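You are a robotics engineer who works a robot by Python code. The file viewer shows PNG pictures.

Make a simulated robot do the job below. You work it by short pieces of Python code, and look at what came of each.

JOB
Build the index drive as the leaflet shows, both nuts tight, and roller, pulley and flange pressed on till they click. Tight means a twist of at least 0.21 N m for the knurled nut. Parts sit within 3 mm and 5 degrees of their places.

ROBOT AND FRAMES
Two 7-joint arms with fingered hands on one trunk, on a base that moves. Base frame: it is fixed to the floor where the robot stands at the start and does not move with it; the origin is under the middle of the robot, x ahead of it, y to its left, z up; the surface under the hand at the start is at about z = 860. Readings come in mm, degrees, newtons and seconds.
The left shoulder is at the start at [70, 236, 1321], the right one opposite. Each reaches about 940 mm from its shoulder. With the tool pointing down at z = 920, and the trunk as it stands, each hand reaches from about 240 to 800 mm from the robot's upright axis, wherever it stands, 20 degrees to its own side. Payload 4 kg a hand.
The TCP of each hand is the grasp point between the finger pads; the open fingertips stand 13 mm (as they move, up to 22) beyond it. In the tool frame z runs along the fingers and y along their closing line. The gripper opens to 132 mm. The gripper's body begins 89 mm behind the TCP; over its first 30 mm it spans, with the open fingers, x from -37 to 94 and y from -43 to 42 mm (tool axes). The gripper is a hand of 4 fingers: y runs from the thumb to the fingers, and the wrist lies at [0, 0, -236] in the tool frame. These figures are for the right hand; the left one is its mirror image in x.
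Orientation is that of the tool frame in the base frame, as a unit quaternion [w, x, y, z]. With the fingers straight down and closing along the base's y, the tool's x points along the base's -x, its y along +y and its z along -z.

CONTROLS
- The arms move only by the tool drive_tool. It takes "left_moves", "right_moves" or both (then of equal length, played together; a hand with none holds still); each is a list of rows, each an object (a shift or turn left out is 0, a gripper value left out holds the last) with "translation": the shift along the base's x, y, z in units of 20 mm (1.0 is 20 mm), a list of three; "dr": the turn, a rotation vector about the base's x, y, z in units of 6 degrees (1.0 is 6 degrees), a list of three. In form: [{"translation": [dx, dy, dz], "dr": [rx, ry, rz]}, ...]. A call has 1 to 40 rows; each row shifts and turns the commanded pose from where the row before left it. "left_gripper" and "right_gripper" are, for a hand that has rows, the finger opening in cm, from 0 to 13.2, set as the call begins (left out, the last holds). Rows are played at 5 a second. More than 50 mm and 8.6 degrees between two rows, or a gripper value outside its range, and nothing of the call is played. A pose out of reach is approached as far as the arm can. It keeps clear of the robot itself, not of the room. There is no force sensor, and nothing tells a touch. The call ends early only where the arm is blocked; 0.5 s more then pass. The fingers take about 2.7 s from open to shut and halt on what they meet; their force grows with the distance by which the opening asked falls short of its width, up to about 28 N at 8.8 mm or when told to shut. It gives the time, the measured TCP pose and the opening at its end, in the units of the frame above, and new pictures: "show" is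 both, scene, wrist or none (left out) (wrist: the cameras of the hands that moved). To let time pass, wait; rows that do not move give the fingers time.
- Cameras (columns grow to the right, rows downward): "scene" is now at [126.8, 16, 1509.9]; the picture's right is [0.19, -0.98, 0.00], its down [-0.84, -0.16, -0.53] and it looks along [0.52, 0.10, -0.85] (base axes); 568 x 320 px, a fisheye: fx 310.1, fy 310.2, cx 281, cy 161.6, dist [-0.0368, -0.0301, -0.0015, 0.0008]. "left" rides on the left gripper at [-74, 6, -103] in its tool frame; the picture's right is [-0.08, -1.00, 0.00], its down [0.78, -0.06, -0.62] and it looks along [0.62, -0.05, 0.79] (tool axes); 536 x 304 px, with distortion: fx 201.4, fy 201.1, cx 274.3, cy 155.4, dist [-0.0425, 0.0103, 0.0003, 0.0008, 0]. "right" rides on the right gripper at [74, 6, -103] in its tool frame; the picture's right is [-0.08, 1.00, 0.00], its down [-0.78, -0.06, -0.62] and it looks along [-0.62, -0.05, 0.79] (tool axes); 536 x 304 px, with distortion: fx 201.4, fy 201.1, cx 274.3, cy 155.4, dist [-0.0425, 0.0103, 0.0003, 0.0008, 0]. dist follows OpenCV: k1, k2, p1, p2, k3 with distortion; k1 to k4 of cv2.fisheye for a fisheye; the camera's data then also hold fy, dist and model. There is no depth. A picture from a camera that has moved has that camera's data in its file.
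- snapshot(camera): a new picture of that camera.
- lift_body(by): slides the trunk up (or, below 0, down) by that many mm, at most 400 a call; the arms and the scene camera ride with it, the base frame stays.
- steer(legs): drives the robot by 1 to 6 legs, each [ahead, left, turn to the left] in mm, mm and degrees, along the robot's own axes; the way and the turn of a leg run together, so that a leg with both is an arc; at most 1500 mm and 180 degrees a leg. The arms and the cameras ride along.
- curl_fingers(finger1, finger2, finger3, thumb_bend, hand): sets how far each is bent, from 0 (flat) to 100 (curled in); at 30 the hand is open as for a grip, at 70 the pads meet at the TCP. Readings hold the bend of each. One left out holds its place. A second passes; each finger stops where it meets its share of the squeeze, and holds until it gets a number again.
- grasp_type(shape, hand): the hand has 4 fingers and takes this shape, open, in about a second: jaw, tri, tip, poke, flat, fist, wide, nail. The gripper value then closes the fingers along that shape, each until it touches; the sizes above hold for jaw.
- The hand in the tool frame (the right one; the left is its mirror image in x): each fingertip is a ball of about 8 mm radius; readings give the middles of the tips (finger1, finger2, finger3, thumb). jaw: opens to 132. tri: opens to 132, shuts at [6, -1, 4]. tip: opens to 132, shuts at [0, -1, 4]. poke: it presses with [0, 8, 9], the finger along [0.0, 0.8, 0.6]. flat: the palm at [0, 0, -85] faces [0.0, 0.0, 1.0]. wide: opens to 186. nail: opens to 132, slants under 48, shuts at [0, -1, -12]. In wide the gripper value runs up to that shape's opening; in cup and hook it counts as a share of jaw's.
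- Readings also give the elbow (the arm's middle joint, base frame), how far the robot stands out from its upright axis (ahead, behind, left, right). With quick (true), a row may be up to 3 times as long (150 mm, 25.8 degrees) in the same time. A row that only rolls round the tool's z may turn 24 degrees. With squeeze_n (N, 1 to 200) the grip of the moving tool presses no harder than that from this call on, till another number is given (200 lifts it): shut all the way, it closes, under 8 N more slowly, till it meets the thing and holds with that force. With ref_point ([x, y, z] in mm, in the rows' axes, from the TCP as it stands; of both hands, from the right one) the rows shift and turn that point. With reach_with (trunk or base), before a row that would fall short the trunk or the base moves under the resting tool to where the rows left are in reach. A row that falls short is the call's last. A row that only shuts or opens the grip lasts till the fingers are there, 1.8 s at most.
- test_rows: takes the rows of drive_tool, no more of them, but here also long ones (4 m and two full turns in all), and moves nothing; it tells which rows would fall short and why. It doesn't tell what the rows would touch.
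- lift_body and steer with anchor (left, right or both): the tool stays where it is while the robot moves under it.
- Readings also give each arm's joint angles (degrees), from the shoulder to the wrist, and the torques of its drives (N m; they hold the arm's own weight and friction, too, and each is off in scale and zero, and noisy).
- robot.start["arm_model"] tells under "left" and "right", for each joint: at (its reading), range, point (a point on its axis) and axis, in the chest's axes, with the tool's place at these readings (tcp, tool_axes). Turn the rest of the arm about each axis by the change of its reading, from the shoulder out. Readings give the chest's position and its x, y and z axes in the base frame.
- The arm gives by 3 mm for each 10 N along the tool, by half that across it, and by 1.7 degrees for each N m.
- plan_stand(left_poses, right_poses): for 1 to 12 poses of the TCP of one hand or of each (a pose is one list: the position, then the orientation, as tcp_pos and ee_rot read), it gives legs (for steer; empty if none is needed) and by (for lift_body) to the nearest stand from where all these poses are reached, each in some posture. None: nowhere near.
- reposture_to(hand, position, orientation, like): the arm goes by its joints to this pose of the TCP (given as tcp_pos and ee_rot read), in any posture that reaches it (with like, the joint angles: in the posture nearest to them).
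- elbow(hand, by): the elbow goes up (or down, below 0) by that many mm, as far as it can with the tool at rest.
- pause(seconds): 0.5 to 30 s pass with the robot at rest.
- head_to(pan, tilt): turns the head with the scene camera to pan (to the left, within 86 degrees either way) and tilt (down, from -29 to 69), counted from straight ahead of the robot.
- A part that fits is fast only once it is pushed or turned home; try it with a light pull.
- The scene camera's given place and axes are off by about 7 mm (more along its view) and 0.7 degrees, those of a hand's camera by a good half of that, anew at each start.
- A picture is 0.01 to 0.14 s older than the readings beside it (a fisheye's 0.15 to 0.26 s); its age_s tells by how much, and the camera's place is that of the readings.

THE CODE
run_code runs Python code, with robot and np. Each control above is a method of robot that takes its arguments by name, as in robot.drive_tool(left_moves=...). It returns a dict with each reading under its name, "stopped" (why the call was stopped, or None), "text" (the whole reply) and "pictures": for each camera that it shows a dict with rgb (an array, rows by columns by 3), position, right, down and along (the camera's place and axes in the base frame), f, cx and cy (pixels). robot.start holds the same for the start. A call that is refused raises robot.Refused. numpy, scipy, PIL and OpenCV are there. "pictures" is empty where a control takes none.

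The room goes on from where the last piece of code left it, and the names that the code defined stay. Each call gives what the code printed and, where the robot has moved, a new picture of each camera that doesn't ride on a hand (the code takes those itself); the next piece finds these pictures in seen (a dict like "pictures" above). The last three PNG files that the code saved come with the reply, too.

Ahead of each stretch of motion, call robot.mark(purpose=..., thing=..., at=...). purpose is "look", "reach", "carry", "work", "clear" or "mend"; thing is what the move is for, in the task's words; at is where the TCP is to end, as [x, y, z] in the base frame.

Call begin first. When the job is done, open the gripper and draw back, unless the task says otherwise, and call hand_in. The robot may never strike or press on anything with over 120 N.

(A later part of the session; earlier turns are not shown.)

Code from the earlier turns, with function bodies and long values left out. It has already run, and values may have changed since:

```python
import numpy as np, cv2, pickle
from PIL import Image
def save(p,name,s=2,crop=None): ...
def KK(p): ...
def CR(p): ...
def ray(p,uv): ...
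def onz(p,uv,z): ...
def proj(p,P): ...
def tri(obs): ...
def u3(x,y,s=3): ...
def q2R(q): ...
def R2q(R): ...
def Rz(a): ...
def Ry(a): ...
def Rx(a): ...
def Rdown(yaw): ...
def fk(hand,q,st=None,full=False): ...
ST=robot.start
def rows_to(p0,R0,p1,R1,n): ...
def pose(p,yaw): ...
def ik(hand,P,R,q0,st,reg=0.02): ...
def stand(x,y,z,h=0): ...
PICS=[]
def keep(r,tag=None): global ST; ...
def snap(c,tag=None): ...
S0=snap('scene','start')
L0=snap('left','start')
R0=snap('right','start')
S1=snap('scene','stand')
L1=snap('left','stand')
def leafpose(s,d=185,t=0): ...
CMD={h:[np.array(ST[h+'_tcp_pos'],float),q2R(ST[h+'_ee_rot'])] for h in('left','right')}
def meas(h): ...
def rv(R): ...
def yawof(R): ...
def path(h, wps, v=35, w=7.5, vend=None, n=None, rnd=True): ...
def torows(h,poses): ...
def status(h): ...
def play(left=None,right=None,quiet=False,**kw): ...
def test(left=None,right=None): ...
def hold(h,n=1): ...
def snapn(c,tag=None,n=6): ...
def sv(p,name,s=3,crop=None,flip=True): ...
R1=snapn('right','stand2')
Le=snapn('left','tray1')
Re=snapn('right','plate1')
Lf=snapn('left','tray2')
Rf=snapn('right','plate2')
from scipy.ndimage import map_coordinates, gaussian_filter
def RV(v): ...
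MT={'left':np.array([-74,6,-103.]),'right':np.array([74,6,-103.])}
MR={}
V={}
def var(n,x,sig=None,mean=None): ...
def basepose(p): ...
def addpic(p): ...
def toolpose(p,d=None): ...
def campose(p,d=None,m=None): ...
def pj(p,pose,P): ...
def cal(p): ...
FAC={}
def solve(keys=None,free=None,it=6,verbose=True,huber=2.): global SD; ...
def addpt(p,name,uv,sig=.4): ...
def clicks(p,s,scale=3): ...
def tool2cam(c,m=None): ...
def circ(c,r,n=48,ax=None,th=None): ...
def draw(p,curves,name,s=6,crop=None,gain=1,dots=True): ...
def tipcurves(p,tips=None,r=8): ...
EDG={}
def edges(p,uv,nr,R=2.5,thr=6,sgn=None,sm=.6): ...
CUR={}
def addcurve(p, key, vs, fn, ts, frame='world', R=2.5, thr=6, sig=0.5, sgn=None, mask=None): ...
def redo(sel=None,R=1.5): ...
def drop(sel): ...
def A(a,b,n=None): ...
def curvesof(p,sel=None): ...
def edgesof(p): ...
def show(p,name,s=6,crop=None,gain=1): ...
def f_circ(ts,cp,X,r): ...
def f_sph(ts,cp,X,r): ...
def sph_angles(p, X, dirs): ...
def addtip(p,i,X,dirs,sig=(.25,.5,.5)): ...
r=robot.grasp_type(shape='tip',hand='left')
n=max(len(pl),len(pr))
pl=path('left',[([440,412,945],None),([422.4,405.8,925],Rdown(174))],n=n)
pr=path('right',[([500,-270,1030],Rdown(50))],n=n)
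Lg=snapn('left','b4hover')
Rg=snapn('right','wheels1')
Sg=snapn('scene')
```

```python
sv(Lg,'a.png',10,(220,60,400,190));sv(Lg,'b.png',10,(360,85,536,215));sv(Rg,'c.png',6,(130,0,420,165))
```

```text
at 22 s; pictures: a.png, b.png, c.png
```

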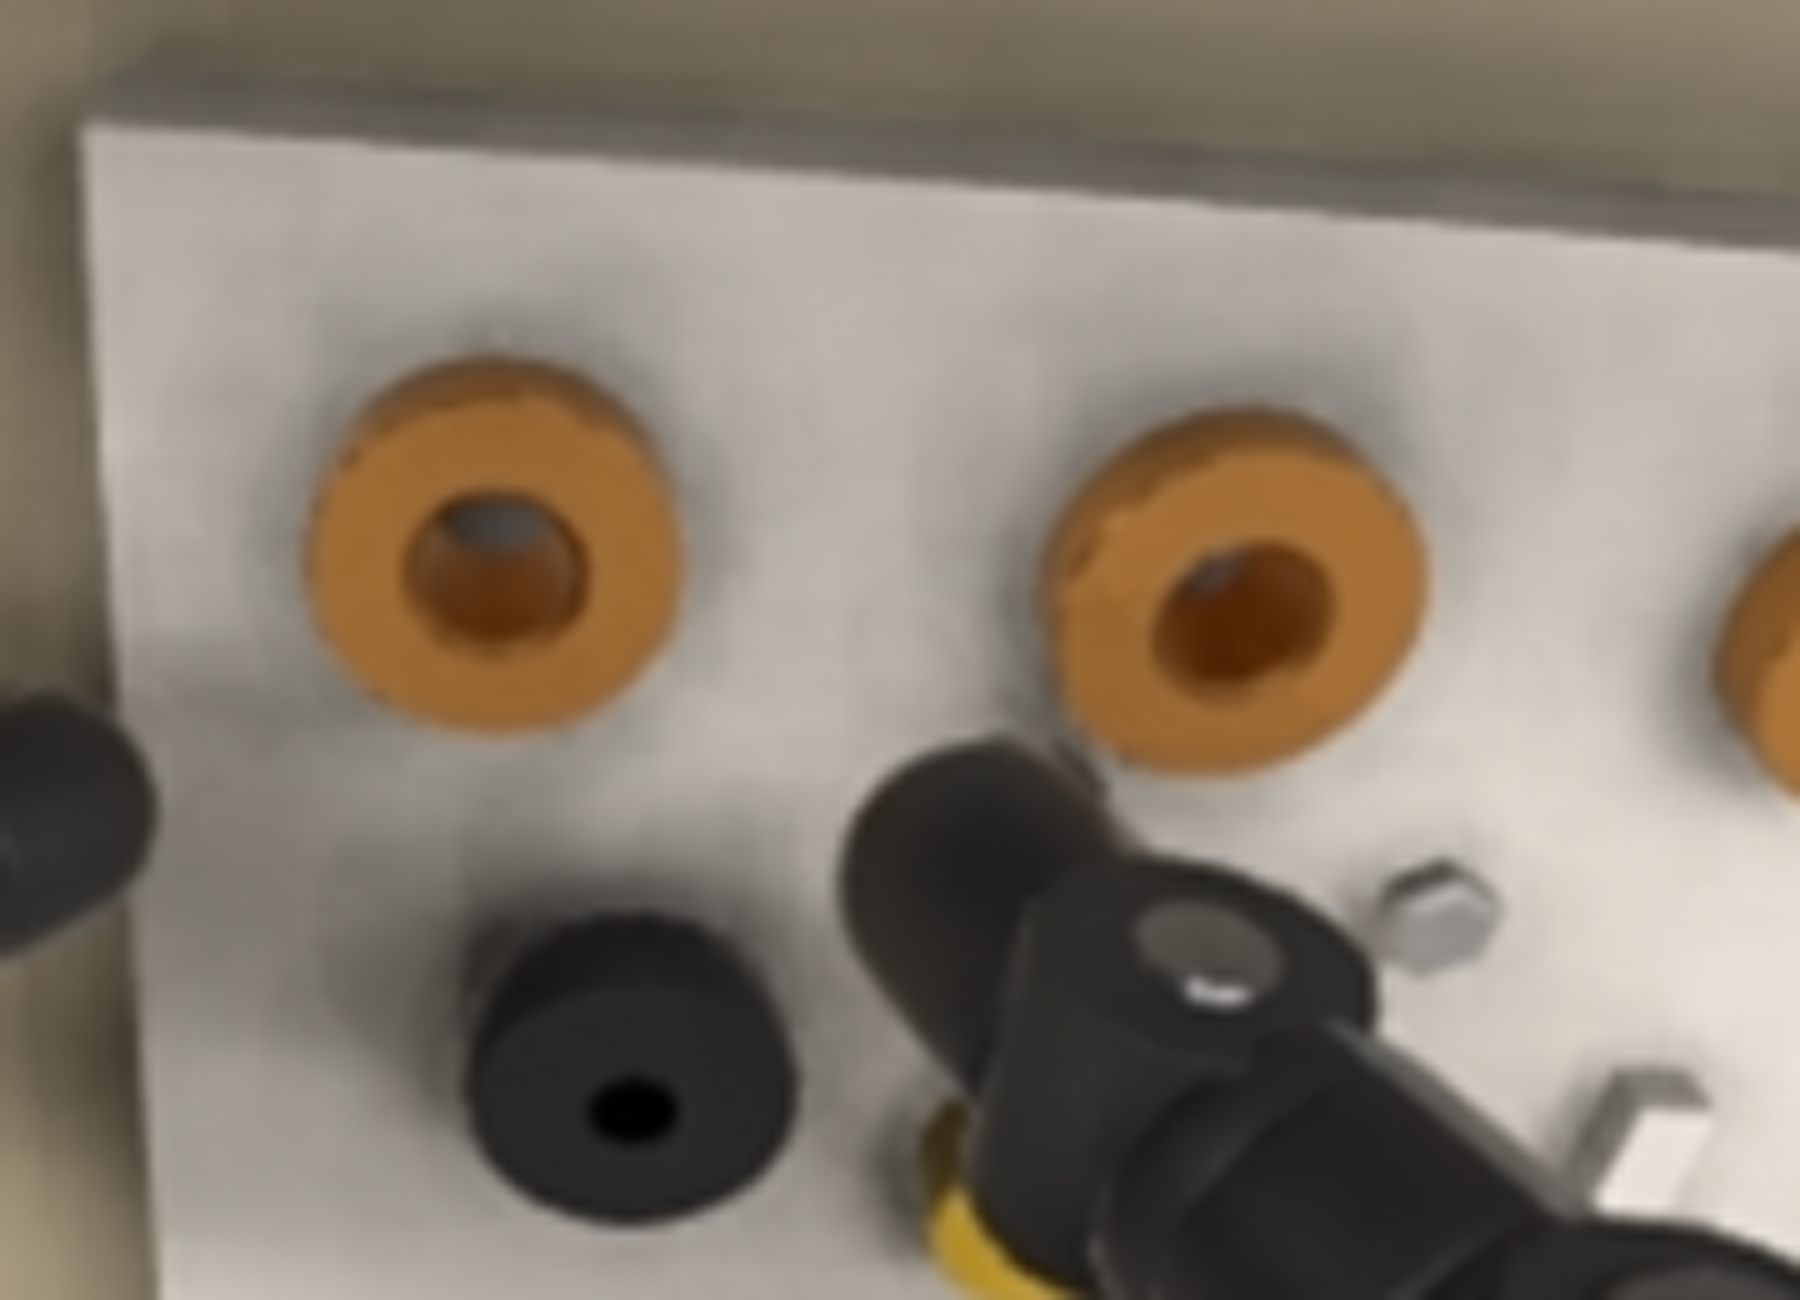

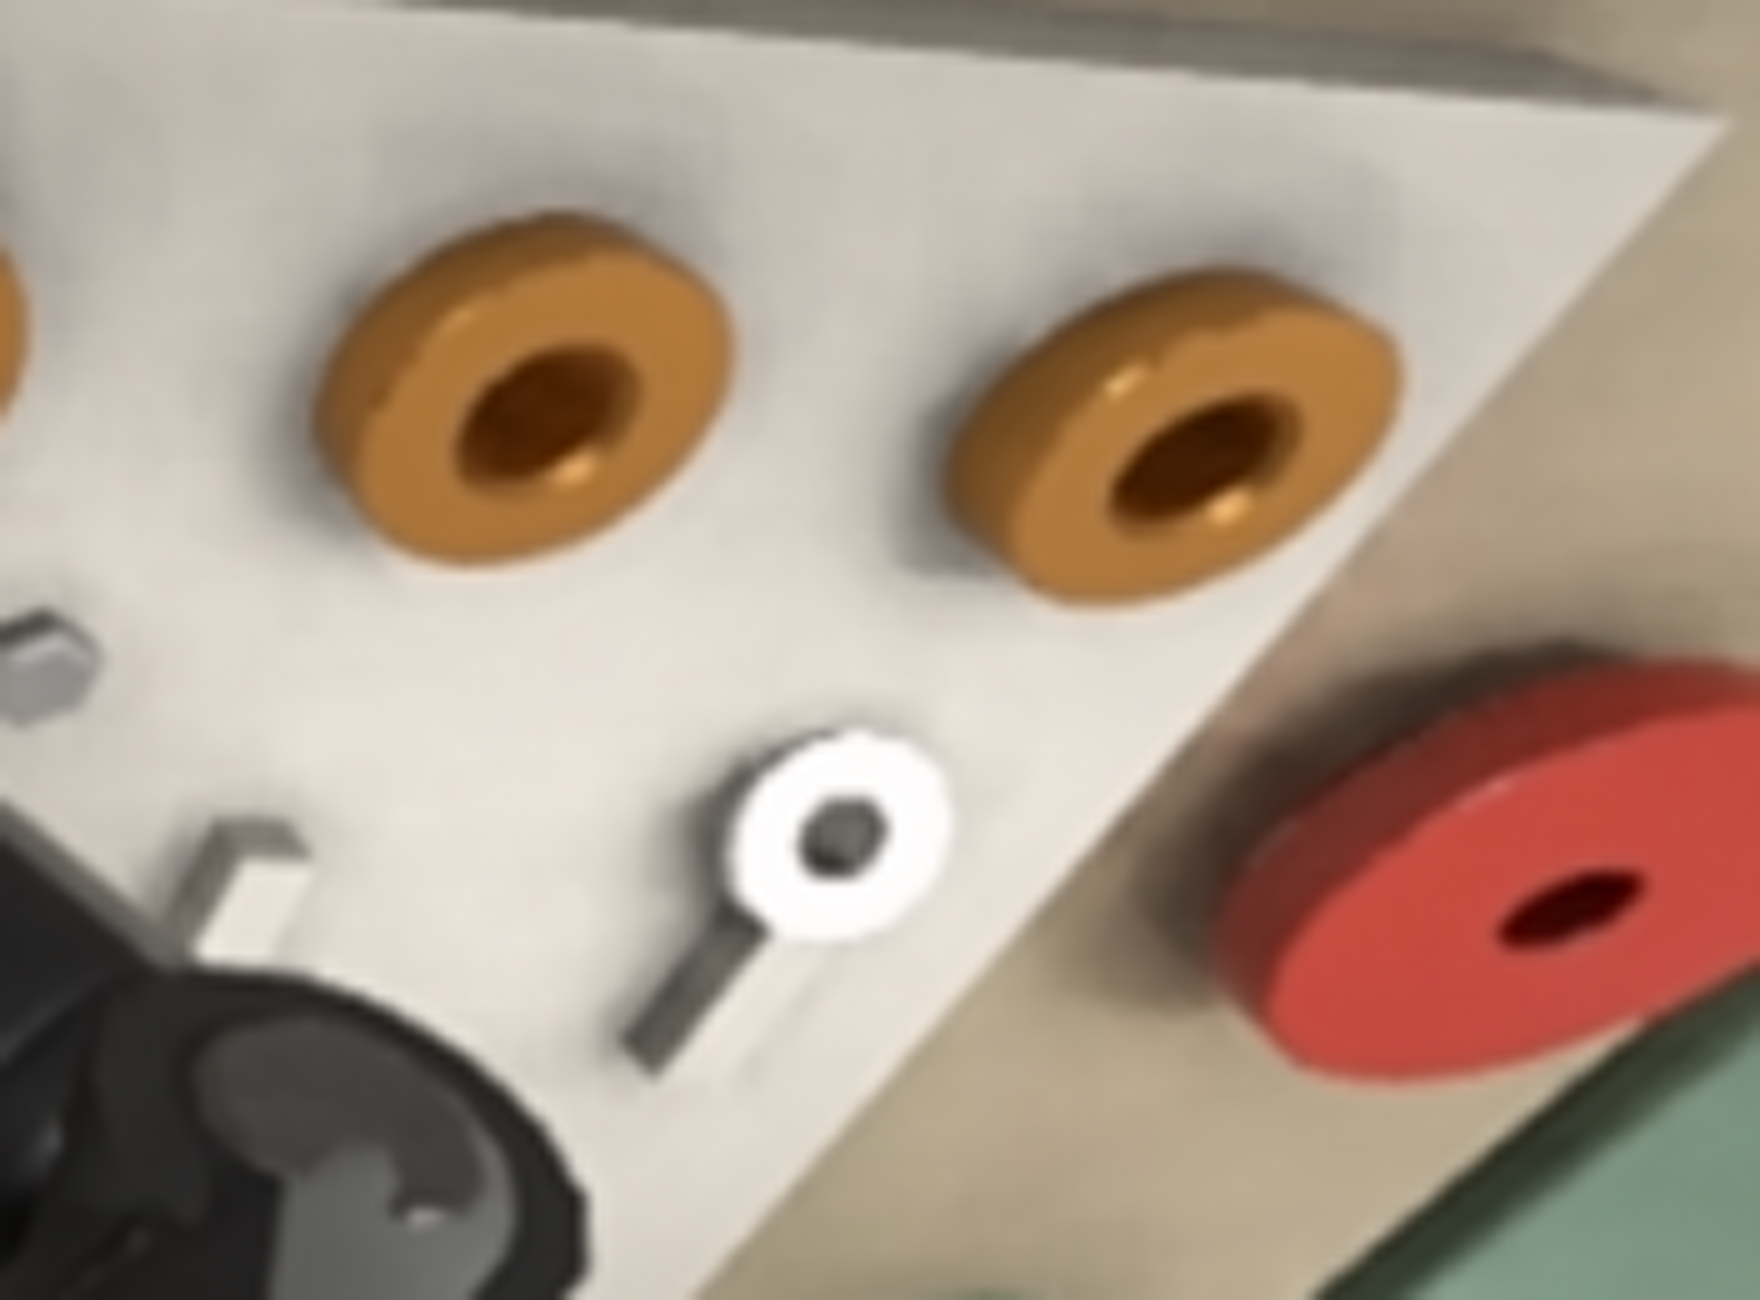

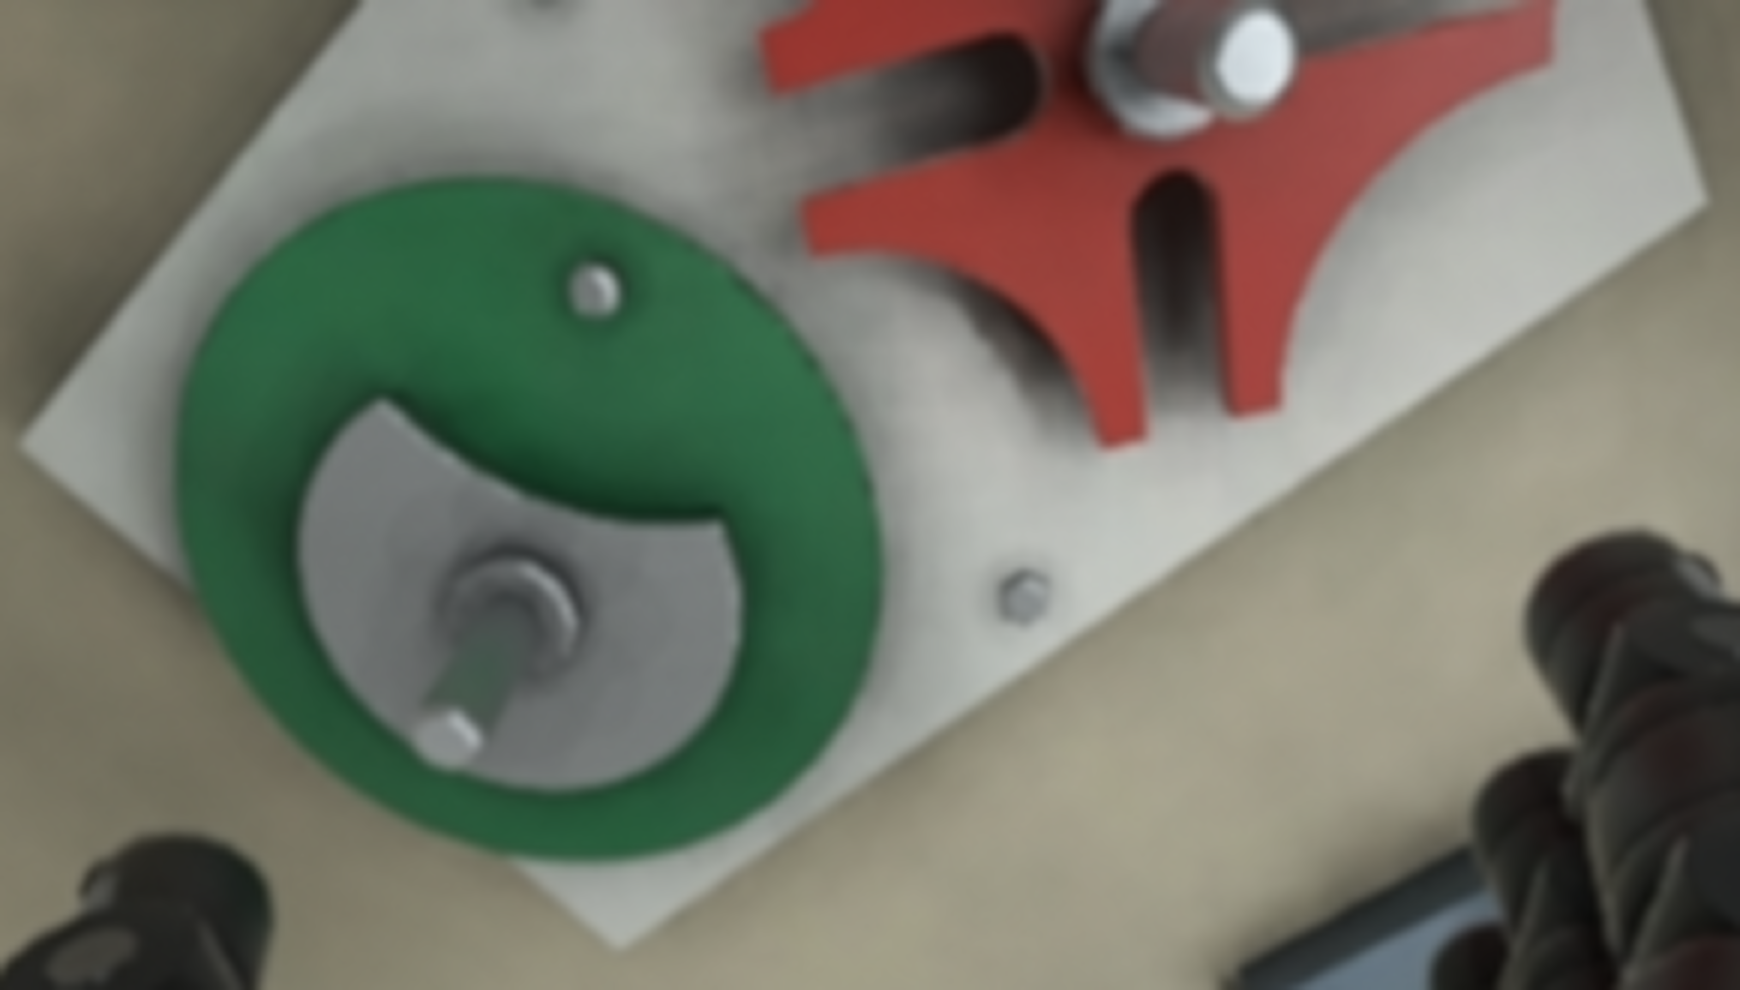

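```python
OPEN={'left':[[-23,74,5],[0,74,5],[23,74,5],[0,-76,4]],'right':[[23,74,5],[0,74,5],[-23,74,5],[0,-76,4]]}
def fmask(p,grow=0):
    if p['cam']=='scene': return np.zeros(p['rgb'].shape[:2],np.uint8)
    po=tool2cam(p['cam']);M=np.zeros(p['rgb'].shape[:2],np.uint8)
    for i,t in enumerate(p.get('tips',OPEN[p['cam']])):
        t=np.array(t,float);s=np.sign(t[1]) if abs(t[1])>3 else (1 if i<3 else -1);ay=abs(t[1]);e=1.5*(i==3)
        k=np.clip((74-ay)/66,0,1)
        if ay>85: ch=[([t[0],s*28,-100],15),([t[0],s*62,-55],14),([t[0],s*84,-28],12),(t,9)]
        else: ch=[([t[0],s*30,-100],16+e),([t[0],s*(57-14*k),-52],15.5+e),([t[0],s*(ay+2+20*k**.7),-18+5*k],12.5+e),(t,8.8+e)]
        for (a,ra),(b,rb) in zip(ch[:-1],ch[1:]):
            for u in np.linspace(0,1,8):
                X=np.array(a)*(1-u)+np.array(b)*u;r=ra*(1-u)+rb*u+grow
                uv=pj(p,po,f_sph(A(0,360,20),po[0],X,[r]))
                if np.abs(uv).max()<2000: cv2.fillConvexPoly(M,cv2.convexHull(uv.astype(np.int32)),1)
    return M
def free(p,extra=None):
    M=fmask(p)
    if extra is not None:
        for poly in extra: cv2.fillConvexPoly(M,cv2.convexHull(np.array(poly).astype(np.int32)),1)
    M=cv2.dilate(M,np.ones((3,3),np.uint8))
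    def m(uv):
        i=np.clip(np.round(uv).astype(int),0,[M.shape[1]-1,M.shape[0]-1]); return M[i[:,1],i[:,0]]==0
    return m
def axis_of(X): 
    a=np.array([np.tan(np.radians(X[3])),np.tan(np.radians(X[4])),1.]) if len(X)>=5 else np.array([0,0,1.]); return a/np.linalg.norm(a)
def f_top(ts,cp,X,D): return circ(X[:3],D[0],ax=axis_of(X),th=ts)
def f_bot(ts,cp,X,D): return circ(X[:3]-axis_of(X)*D[1],D[0],ax=axis_of(X),th=ts)
def f_in(ts,cp,X,D): return circ(X[:3],D[2],ax=axis_of(X),th=ts)
def sides(p,X,r,frame='world',marg=.25,n=40):
    cp=(campose(p) if frame=='world' else tool2cam(p['cam']))[0]
    th=A(0,360,n);P=circ(X[:3],r,ax=axis_of(X),th=th);nrm=(P-X[:3])/r;v=cp-P;a=axis_of(X);vh=v-np.outer(v@a,a)
    c=(nrm*vh).sum(1)/np.linalg.norm(vh,axis=1)
    return th[c<-marg*.2],th[c>marg]
def addcyl(p,n,dn,frame='world',bot=True,inner=False,R=2.5,mask=None,thr=6,sig=.4):
    mask=mask or free(p); b,f=sides(p,V[n],V[dn][0],frame)
    k=addcurve(p,'c:'+n+':top',[n,dn],f_top,b,frame,R=R,mask=mask,thr=thr,sig=sig)
    if bot and len(f)>2: k+=addcurve(p,'c:'+n+':bot',[n,dn],f_bot,f,frame,R=R,mask=mask,thr=thr,sig=sig*1.3)
    if inner: k+=addcurve(p,'c:'+n+':in',[n,dn],f_in,A(0,360,24),frame,R=min(R,1.5),mask=mask,thr=thr,sig=sig*1.5,sgn=1)
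    return k
def rectpt(B,D,u,v,dz=0):
    c,s=np.cos(np.radians(B[3])),np.sin(np.radians(B[3]));x=np.atleast_1d(u)*D[0]/2;y=np.atleast_1d(v)*D[1]/2;x,y=np.broadcast_arrays(x,y)
    return np.c_[B[0]+c*x-s*y,B[1]+s*x+c*y,np.full(len(x),B[2]+dz)]
SIDE={'F':lambda ts,cp,B,D:rectpt(B,D,-1,ts),'B':lambda ts,cp,B,D:rectpt(B,D,1,-ts),'L':lambda ts,cp,B,D:rectpt(B,D,ts,1),'R':lambda ts,cp,B,D:rectpt(B,D,-ts,-1)}
def addrect(p,n,which='FBLR',R=2.5,mask=None,thr=5,sig=.5,N=30):
    mask=mask or free(p);cp=campose(p)[0];k=0
    for s in which:
        ts=np.linspace(-.93,.93,N);P=SIDE[s](ts,cp,V[n],V[n+'D']);c=(P-cp)@campose(p)[1]
        ts=ts[(c[:,2]>30)&(np.hypot(c[:,0],c[:,1])<1.6*c[:,2])]
        if len(ts)>2: k+=addcurve(p,'l:'+n+s,[n,n+'D'],SIDE[s],ts,R=R,mask=mask,thr=thr,sig=sig)
    return k
CL={}
clicks(Lg,'b4 809 351;b3 1033 366;b2 1243 378;b1 1441 394;nutB 850 513;tb1 1091 459;tb2 989 690;ringA 895 739;roller 1045 677;red 1551 527;green 1373 708;washB 1332 505;h1 45 503;barO1 101 737')
clicks(Rg,'wb1 902 298;pbBR 1051 512;barR 926 593;barO2 965 630;barH2 1002 663;barH1 1052 711;greenTop 613 369;redTop 1016 28')
for n,o in CL.items():
    for p,uv in o:
        if np.abs(pj(p,campose(p),V[n])[0]-uv).max()<4: addpt(p,n,uv,.4)
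        else: print('skip',n,p['id'],pj(p,campose(p),V[n])[0],uv)
solve()
def T(*o): return tri([(cal(p),u3(x,y)) for p,x,y in o])
print('trayFR',T((Lg,686,216),(L1,1016,418),(L0,941,273),(S1,483,640)))
print('trayFL',T((Lg,1597,290),(L1,700,399),(L0,618,217),(S1,245,569)))
print('trayBR',T((Lg,722,748),(L1,1139,14),(Le,540,373),(Lf,638,583)))
print('plateFL',T((Lg,331,301),(L1,1148,401),(S1,611,633)))
print('plateBR',T((Re,635,364),(Rf,900,402),(Rg,1015,507),(R1,562,199)))
print('plateFR',T((Rf,1042,70),(L1,1543,430),(S1,1121,724)))
print('boardBL',T((Rg,701,474),(Rf,628,519),(S1,1283,417)))
print('boardBR',T((Rg,400,222),(Rf,329,456),(R0,322,393)))
print('boardFL',T((Rg,1243,100),(Re,192,30),(S1,1297,747)))
print('barBR',T((Rg,888,585),(Rf,863,538),(Re,695,504),(R1,634,363)))
print('pin',T((Rg,686,146),(Rf,377,313),(Re,180,427),(R1,113,263)))
```

```text
skip barO1 16 [125.73 248.57] (33.333333333333336, 245.33333333333334)
solve: N 227 M 525 rms 0.38 it 6
trayFR (array([389.63, 376.29, 875.61]), [array([-1.6,  0.6]), array([-0.4, -0.4]), array([ 0.4, -0. ]), array([-0.6,  0.3])])
trayFL (array([415.08, 619.37, 876.41]), [array([1.1, 0.8]), array([ 0.5, -0.5]), array([ 0.1, -0.1]), array([-0.5,  0.5])])
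trayBR (array([647.51, 350.65, 875.73]), [array([ 0.2, -0.1]), array([ 0.6, -0. ]), array([ 0.3, -0.2]), array([0.2, 0. ])])
plateFL (array([405.65, 279.24, 879.95]), [array([-2.8,  1.3]), array([-0.9, -0.4]), array([0. , 0.3])])
plateBR (array([527.66, -82.09, 878.94]), [array([-0.4, -0.1]), array([-0.5,  0.9]), array([ 0.6, -0.5]), array([ 0.7, -0. ])])
plateFR (array([369.03, -66.05, 878.97]), [array([ 0.6, -0.1]), array([ 0.6, -0.3]), array([-0. ,  0.4])])
boardBL (array([ 632.82, -224.42,  883.92]), [array([ 0.1, -0. ]), array([ 0.2, -0.5]), array([ 0.2, -0.4])])
boardBR (array([ 615.84, -393.68,  884.28]), [array([-0.5, -0.1]), array([0.5, 0.3]), array([-0.2, -0.3])])
boardFL (array([ 354.77, -196.17,  882.54]), [array([ 0.2, -1. ]), array([-0.3, -1.4]), array([-0.1, -0.9])])
barBR (array([627.31, -80.12, 879.55]), [array([-0.5,  1.3]), array([-0.5, -0.5]), array([ 0. , -0.4]), array([ 0.1, -0.6])])
pin (array([ 505.74, -327.05,  905.51]), [array([-0.1, -0.4]), array([ 0.6, -0.1]), array([-0.3,  0.3]), array([0.1, 0. ])])
at 22 s; pictures: none, as the robot has not moved
```

```python
def rect_from(FR,FL,BR):
    FR,FL,BR=map(np.array,(FR,FL,BR));c=(FL+BR)/2;d=BR-FR
    return [c[0],c[1],(FR[2]+FL[2]+BR[2])/3,np.degrees(np.arctan2(d[1],d[0]))],[np.linalg.norm(d[:2]),np.linalg.norm((FL-FR)[:2])]
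b,d=rect_from([389.6,376.3,875.6],[415,619.4,876],[647.5,350.6,875.7]);var('tray',b);var('trayD',d)
b,d=rect_from([369,-66,879],[404.5,279.2,879],[527.7,-82,879]);var('plate',b);var('plateD',d)
b,d=rect_from([337.8,-365.4,884],[354.8,-196.2,884],[615.8,-393.7,884]);var('board',b);var('boardD',d)
print(V['tray'],V['trayD'],V['plate'],V['plateD'],V['board'],V['boardD'])
for p in(L0,L1,Le,Lf,Lg): addrect(p,'tray');addrect(p,'plate')
for p in(R0,R1,Re,Rf,Rg): addrect(p,'plate');addrect(p,'board')
for p in(S0,S1): addrect(p,'plate',R=1.5);addrect(p,'tray',R=1.5);addrect(p,'board',R=1.5)
solve();redo(R=1.5);solve()
var('bushD',[15,8,7.2],[2,3,2]);var('ringD',[12,11,6.8],[2,3,2]);var('nutD',[15,15,4],[2,3,2]);var('rollD',[6.5,11,3.8],[2,3,2]);var('tubeD',[10,52,4.8],[2,5,2]);var('washD',[10,2,4.3],[2,.5,2])
var('redD',[28,10,6],[3,4,2]);var('greenD',[24,20,6],[3,4,2])
for n in('b1','b2','b3','b4'):
    for p in(L0,L1,Lf,Lg): addcyl(p,n,'bushD',inner=p in(Lf,Lg) if False else p['id'] in(Lf['id'],Lg['id']))
for n,dn,ps in[('ringA','ringD',(L1,Le,Lf,Lg)),('ringB','ringD',(L0,L1,Lf)),('nutA','nutD',(L1,Le,Lf)),('nutB','nutD',(L0,L1,Lf,Lg)),('roller','rollD',(Le,Lf,Lg))]:
    for p in ps: addcyl(p,n,dn)
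for p in (Le,Lf): addcurve(p,'c:ringA:in',['ringA','ringD'],f_in,A(0,360,24),sgn=1)
addcurve(Lf,'c:ringB:in',['ringB','ringD'],f_in,A(0,360,24),sgn=1)
solve();redo(R=1.5);solve()
for n in V:
    if not n.startswith(('tip','d')) or n.endswith('D'): print(n,V[n],SD[n])
show(Lg,'a.png',5,(190,50,536,270));show(Lf,'b.png',5,(170,0,536,220))
```

```text
[531.25 485.   875.77  -5.69] [259.18 244.42] [466.1   98.6  879.    -5.76] [159.5  347.02] [ 485.3  -294.95  884.     -5.81] [279.44 170.05]
solve: N 245 M 2400 rms 0.44 it 6
solve: N 245 M 2400 rms 0.40 it 6
solve: N 257 M 3683 rms 0.49 it 6
solve: N 257 M 3668 rms 0.44 it 6
m_left [-0.79 -4.15 -0.   -0.05  0.05  0.32] [0.24 0.24 0.37 0.06 0.06 0.06]
m_right [ 0.56  1.15  1.11 -0.21 -0.08  0.1 ] [0.29 0.3  0.42 0.07 0.06 0.06]
m_scene [ 0.71 -4.86 -3.93 -0.5  -0.17  0.1 ] [1.06 1.21 0.96 0.11 0.1  0.1 ]
pbFL [416.64 265.88 881.5 ] [0.57 0.56 0.97]
pbBL [548.07 252.39 882.36] [0.36 0.36 0.55]
pbBR [514.93 -66.44 881.83] [0.52 0.48 0.77]
pbFR [383.46 -52.37 881.96] [0.47 0.51 0.76]
h1 [470.75 142.09 878.61] [0.4  0.4  0.57]
h2 [462.13  57.45 878.86] [0.48 0.46 0.87]
tb1 [464.64 491.86 878.97] [0.45 0.44 0.78]
tb2 [595.97 478.51 877.53] [0.5  0.43 0.68]
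barL [639.92 227.51 881.32] [0.44 0.45 0.66]
barO1 [635.01 177.49 881.1 ] [0.44 0.43 0.62]
barH1 [629.94 125.04 880.89] [0.47 0.45 0.62]
barH2 [621.1   40.72 880.59] [0.7  0.49 0.94]
barO2 [615.72 -11.76 881.14] [0.68 0.49 0.9 ]
barR [610.07 -61.23 881.44] [0.68 0.51 0.86]
wb1 [ 492.6  -224.95  885.05] [0.58 0.6  0.71]
wb2 [ 478.04 -365.16  884.74] [0.71 1.1  0.99]
washA [593.51 544.18 875.86] [0.58 0.63 1.39]
b1 [441.34 585.2  884.15] [0.42 0.43 0.52]
b2 [435.17 525.61 883.93] [0.38 0.37 0.51]
b3 [429.08 465.97 883.6 ] [0.35 0.33 0.51]
b4 [422.84 405.94 883.48] [0.33 0.31 0.51]
red [503.52 668.67 877.5 ] [0.54 0.72 0.72]
green [623.28 667.97 877.65] [0.61 0.72 0.76]
washB [486.17 577.8  880.74] [0.52 0.62 0.77]
ringB [494.6  458.99 886.12] [0.35 0.32 0.59]
nutB [474.45 416.18 889.87] [0.32 0.3  0.5 ]
nutA [542.62 547.32 889.89] [0.38 0.39 0.56]
ringA [620.64 436.84 886.77] [0.36 0.33 0.51]
roller [572.86 496.21 885.56] [0.4  0.36 0.64]
tubeA [638.29 565.04 925.75] [0.59 0.61 1.06]
tubeB [632.04 505.14 927.42] [0.56 0.45 0.76]
greenTop [ 560.21 -302.35  960.56] [0.64 0.66 0.63]
redTop [ 415.55 -286.95  960.22] [0.56 0.6  0.69]
rf [7.68] [0.13]
rt [9.13] [0.23]
tray [531.43 485.2  875.57  -5.96] [0.36 0.33 0.49 0.06]
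trayD [260.26 244.39] [0.32 0.3 ]
plate [466.24  99.61 879.48  -5.94] [0.32 0.3  0.45 0.06]
plateD [160.47 350.79] [0.18 0.33]
board [ 485.64 -294.75  883.9    -5.95] [0.59 0.58 0.49 0.07]
boardD [280.68 170.66] [0.41 0.27]
bushD [14.87  8.51  7.18] [0.04 0.16 0.04]
ringD [12.85 10.57  6.62] [0.07 0.29 0.08]
nutD [15.21  9.52  4.  ] [0.06 0.32 2.  ]
rollD [6.82 9.59 3.8 ] [0.12 0.7  2.  ]
Traceback (most recent call last):
  File "code21", line 23, in <module>
    if not n.startswith(('tip','d')) or n.endswith('D'): print(n,V[n],SD[n])
                                                                      ~~^^^
KeyError: 'tubeD'
at 22 s; pictures: none, as the robot has not moved
```

```python
show(Lg,'a.png',5,(190,50,536,270));show(Lf,'b.png',5,(170,0,536,220));show(Rg,'c.png',4,(100,0,500,250))
for p in PICS:
    if 'cmd' in p and 'd%d'%p['id'] in V:
        t,R=toolpose(p);print(p['id'],p['cam'],p['tag'],'fit-cmd',t-p['cmd'][0],rv(R@p['cmd'][1].T),'d',V['d%d'%p['id']],'read-fit',p['tcp']-t)
```

```text
11 right stand2 fit-cmd [-0.49  0.3   0.01] [-0.03 -0.05 -0.03] d [ 0.46 -0.28 -0.63 -0.03 -0.04  0.03] read-fit [ 0.49 -0.7  -0.51]
12 left tray1 fit-cmd [ 0.33 -0.96 -0.79] [ 0.04  0.04 -0.13] d [-0.08 -0.24  0.11  0.01  0.04  0.05] read-fit [0.37 0.56 0.39]
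13 right plate1 fit-cmd [-2.11  0.01 -0.38] [-0.1   0.16  0.23] d [ 0.2  -0.2  -0.31  0.02  0.02  0.02] read-fit [-0.19  0.29 -0.02]
14 left tray2 fit-cmd [-0.63 -0.3  -0.53] [ 0.05  0.02 -0.14] d [ 0.18  0.19  0.14 -0.03 -0.01 -0.03] read-fit [-0.17 -0.4  -0.17]
15 right plate2 fit-cmd [-2.41 -0.76  1.05] [ 0.17  0.16 -0.01] d [-0.56  0.28  0.2  -0.    0.03 -0.04] read-fit [ 0.51 -0.34 -0.15]
16 left b4hover fit-cmd [ 1.13  0.15 -0.59] [ 0.08  0.07 -0.19] d [-0.11  0.52 -0.89 -0.04 -0.01 -0.04] read-fit [ 0.67 -0.55  0.99]
17 right wheels1 fit-cmd [-2.36 -0.05  1.9 ] [ 0.12  0.04 -0.16] d [ 0.1   0.25  0.2  -0.01  0.01  0.03] read-fit [-0.14 -0.15 -1.3 ]
at 22 s; pictures: a.png, b.png, c.png
```

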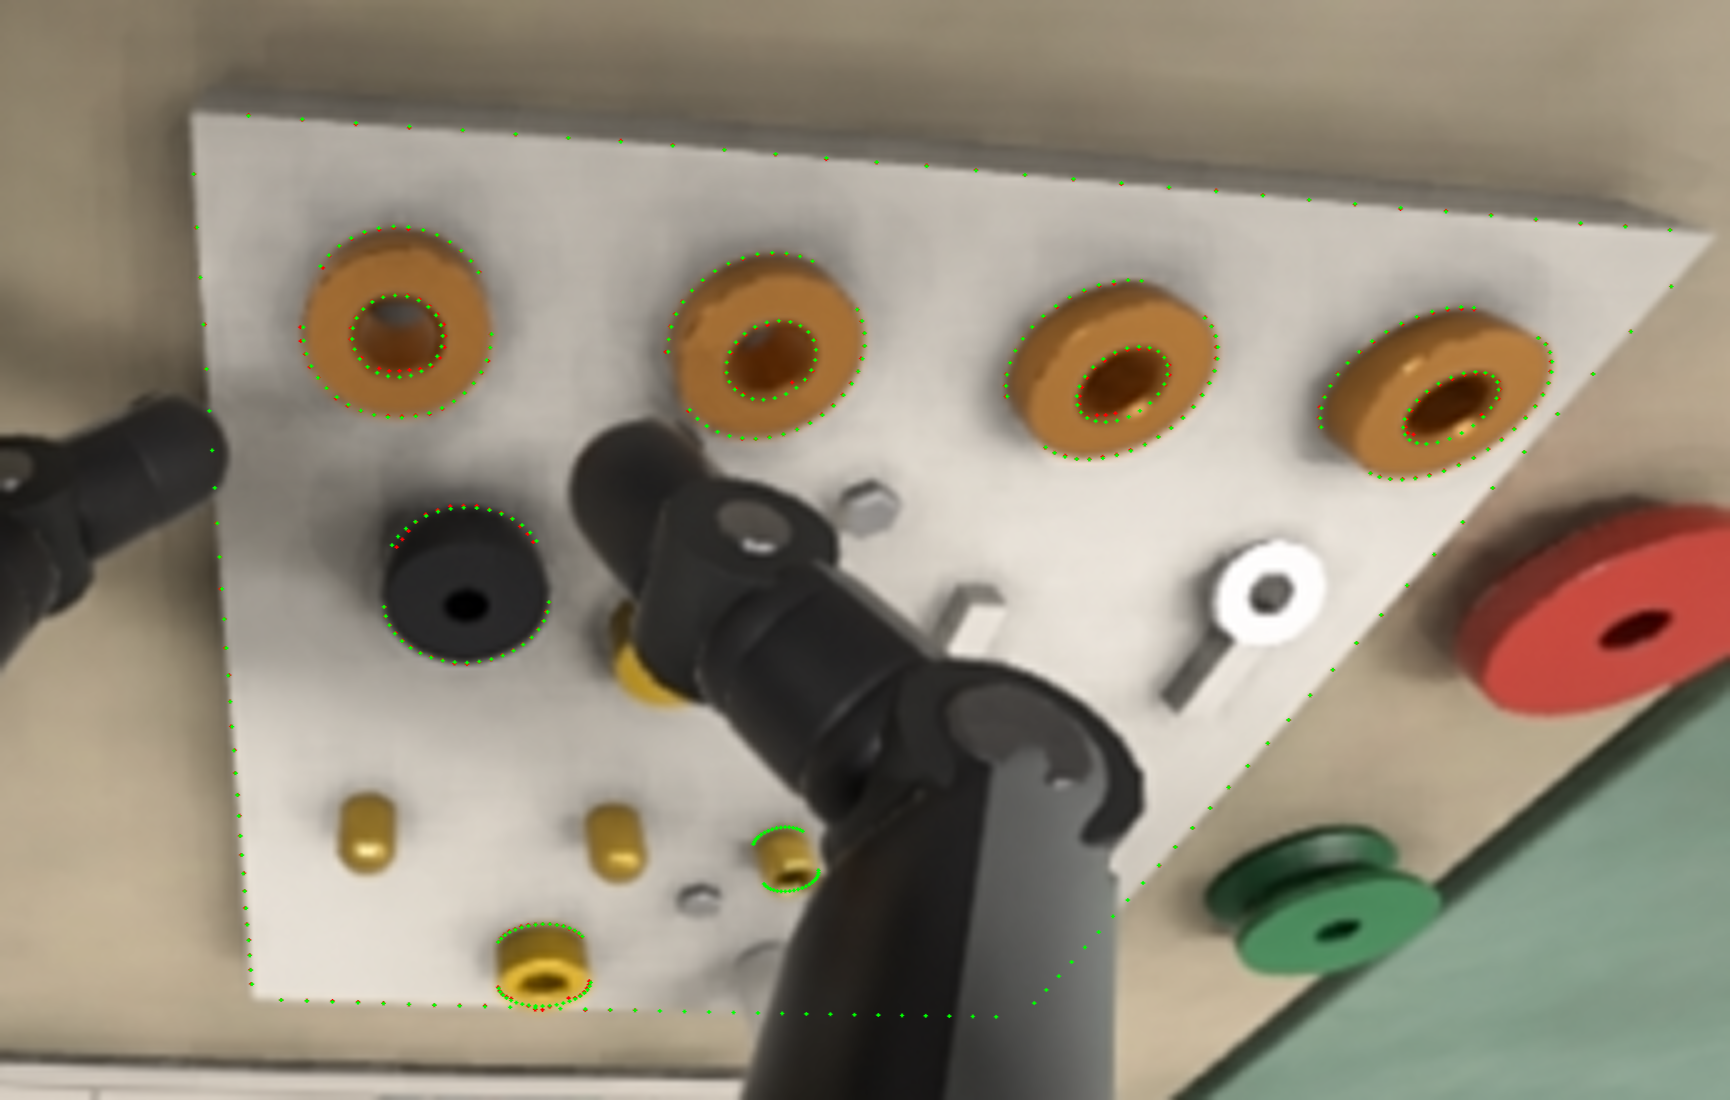

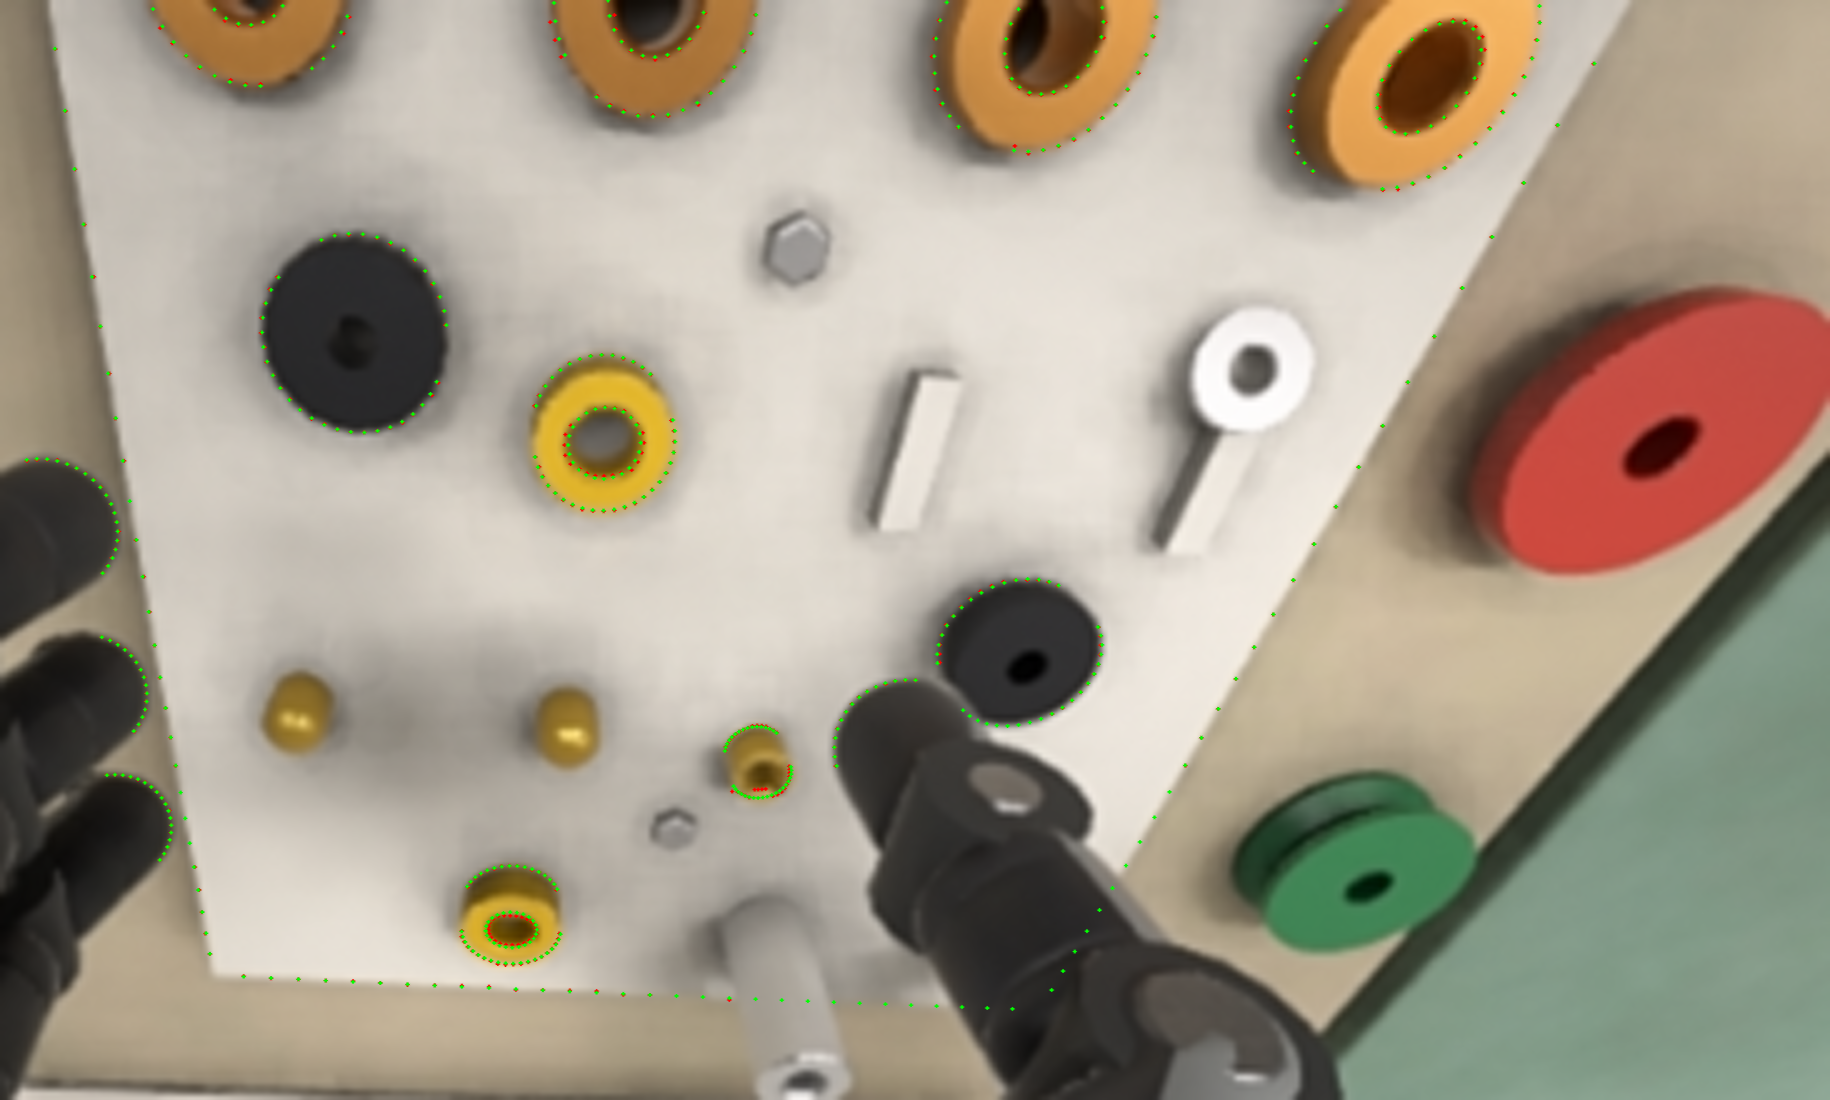

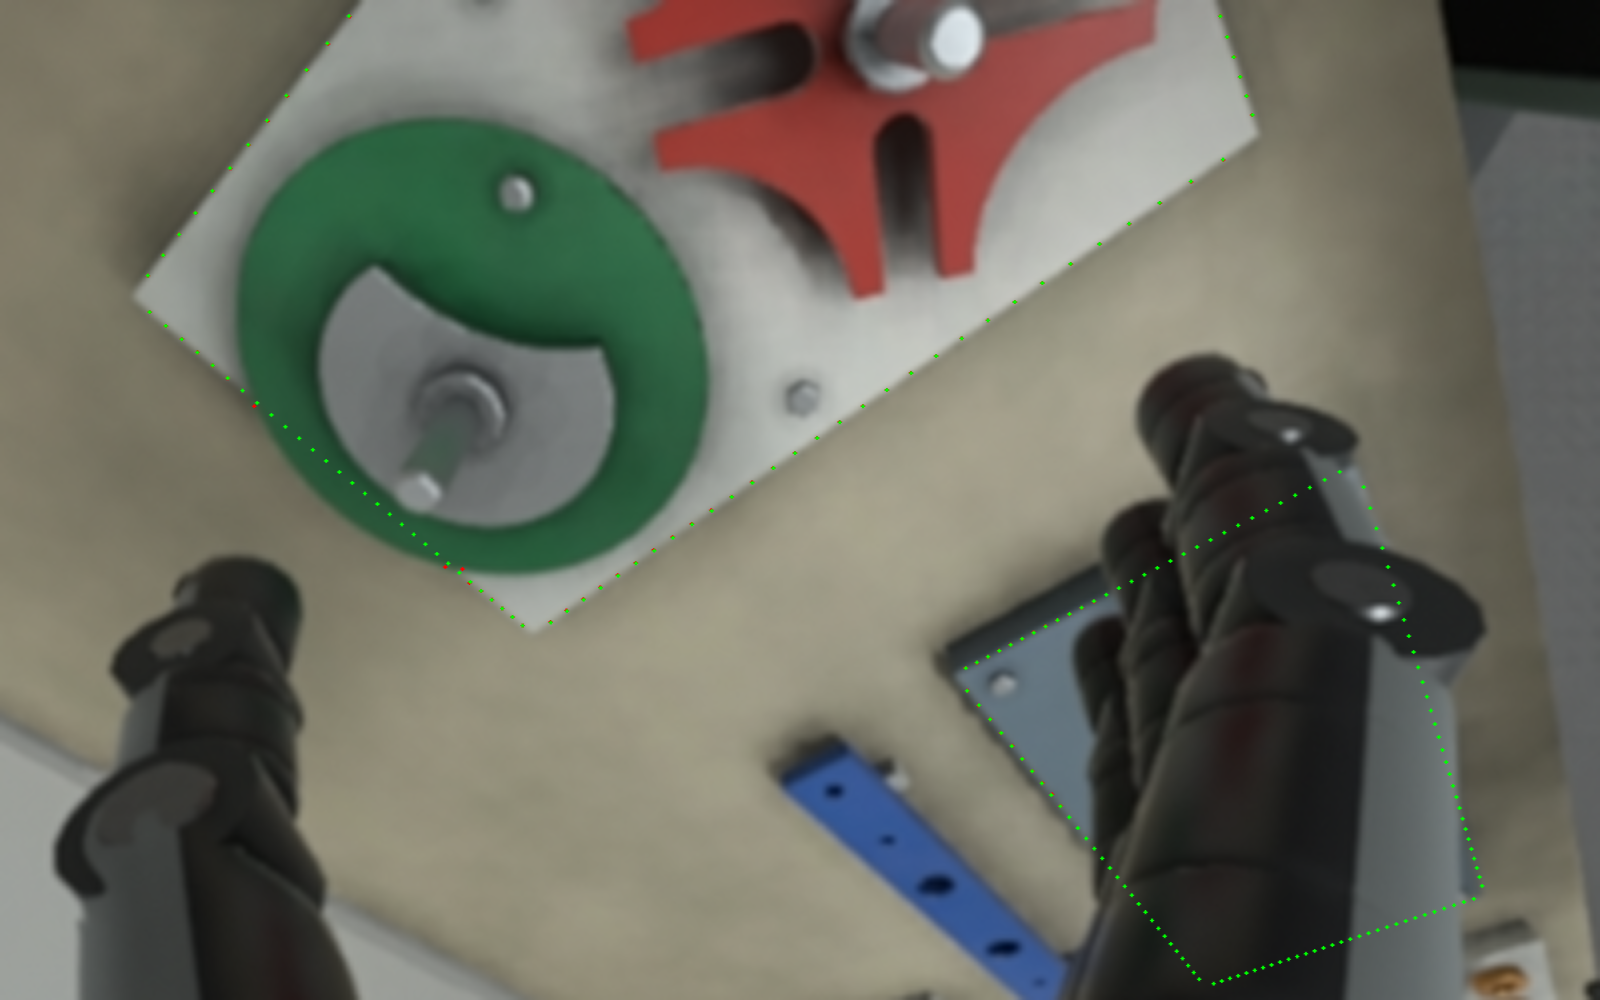

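```python
CMD['right'][0]=CMD['right'][0]+np.array([-2.2,-0.2,0.8])
WORLD={'b1':'bushD','b2':'bushD','b3':'bushD','b4':'bushD','ringA':'ringD','ringB':'ringD','nutA':'nutD','nutB':'nutD'}
RECTS=['tray','plate','board']
def inview(p,X,maxd=400):
    t,R=campose(p);c=(np.array(X[:3])-t)@R
    if c[2]<30 or np.linalg.norm(c)>maxd or np.hypot(c[0],c[1])>1.6*c[2]: return False
    uv=pj(p,(t,R),X[:3])[0];return -5<uv[0]<541 and -5<uv[1]<309
EXTRA=[]
def locate(p,extra=None,skip=(),verbose=True):
    m=free(p,extra);d=addpic(p)
    for R in(2.5,1.5):
        for n in RECTS:
            if n not in skip: addrect(p,n,R=R,mask=m)
        for n,dn in WORLD.items():
            if n not in skip and inview(p,V[n]): addcyl(p,n,dn,R=R,mask=m,inner=dn=='bushD')
        for fn in EXTRA: fn(p,m,R,skip)
        solve([k for k in FAC if k[1]==p['id']],free={d},verbose=verbose and R<2)
    t,Rr=toolpose(p)
    if verbose: print('tool',t,'fit-cmd',t-p['cmd'][0],rv(Rr@p['cmd'][1].T),'sd',SD[d],'d',V[d])
    return t,Rr
def intool(p,X):
    t,R=toolpose(p);return R.T@(np.array(X[:3])-t)
def line(h,p,R=None,n=None,v=12): return path(h,[(p,R)],v=v,n=n)
play(left=line('left',[421.7,405.5,889.6],n=5),left_gripper=4.0)
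Lh=snapn('left','b4down');locate(Lh);print('bush in tool',intool(Lh,V['b4']),ST['left_fingertips'])
show(Lh,'a.png',6,(170,70,420,230))
```

```text
left t 23.2 meas [423.7 406.1 890. ] d [2.  0.6 0.4] dR [ 0.23 -0.01 -0.07] yaw 173.9 grip 39.9 q [ 113.   76. -129.  137.  -74.   -9.   57.] tq [8.43, -6.1, 8.66, 0.86, -0.1, -0.11, 0.12]
solve: N 6 M 362 rms 0.52 it 3
tool [422.84 405.63 889.71] fit-cmd [1.14 0.13 0.11] [ 0.15  0.05 -0.18] sd [0.06 0.05 0.08 0.03 0.03 0.02] d [ 0.09 -0.19 -0.63 -0.04  0.04 -0.07]
bush in tool [-0.02 -0.29  6.23] [[-23.0, 103.4, -12.2], [-0.2, 27.3, 4.3], [23.4, 102.1, -11.2], [0.0, -28.8, 3.7]]
at 23 s; pictures: scene, a.png
```

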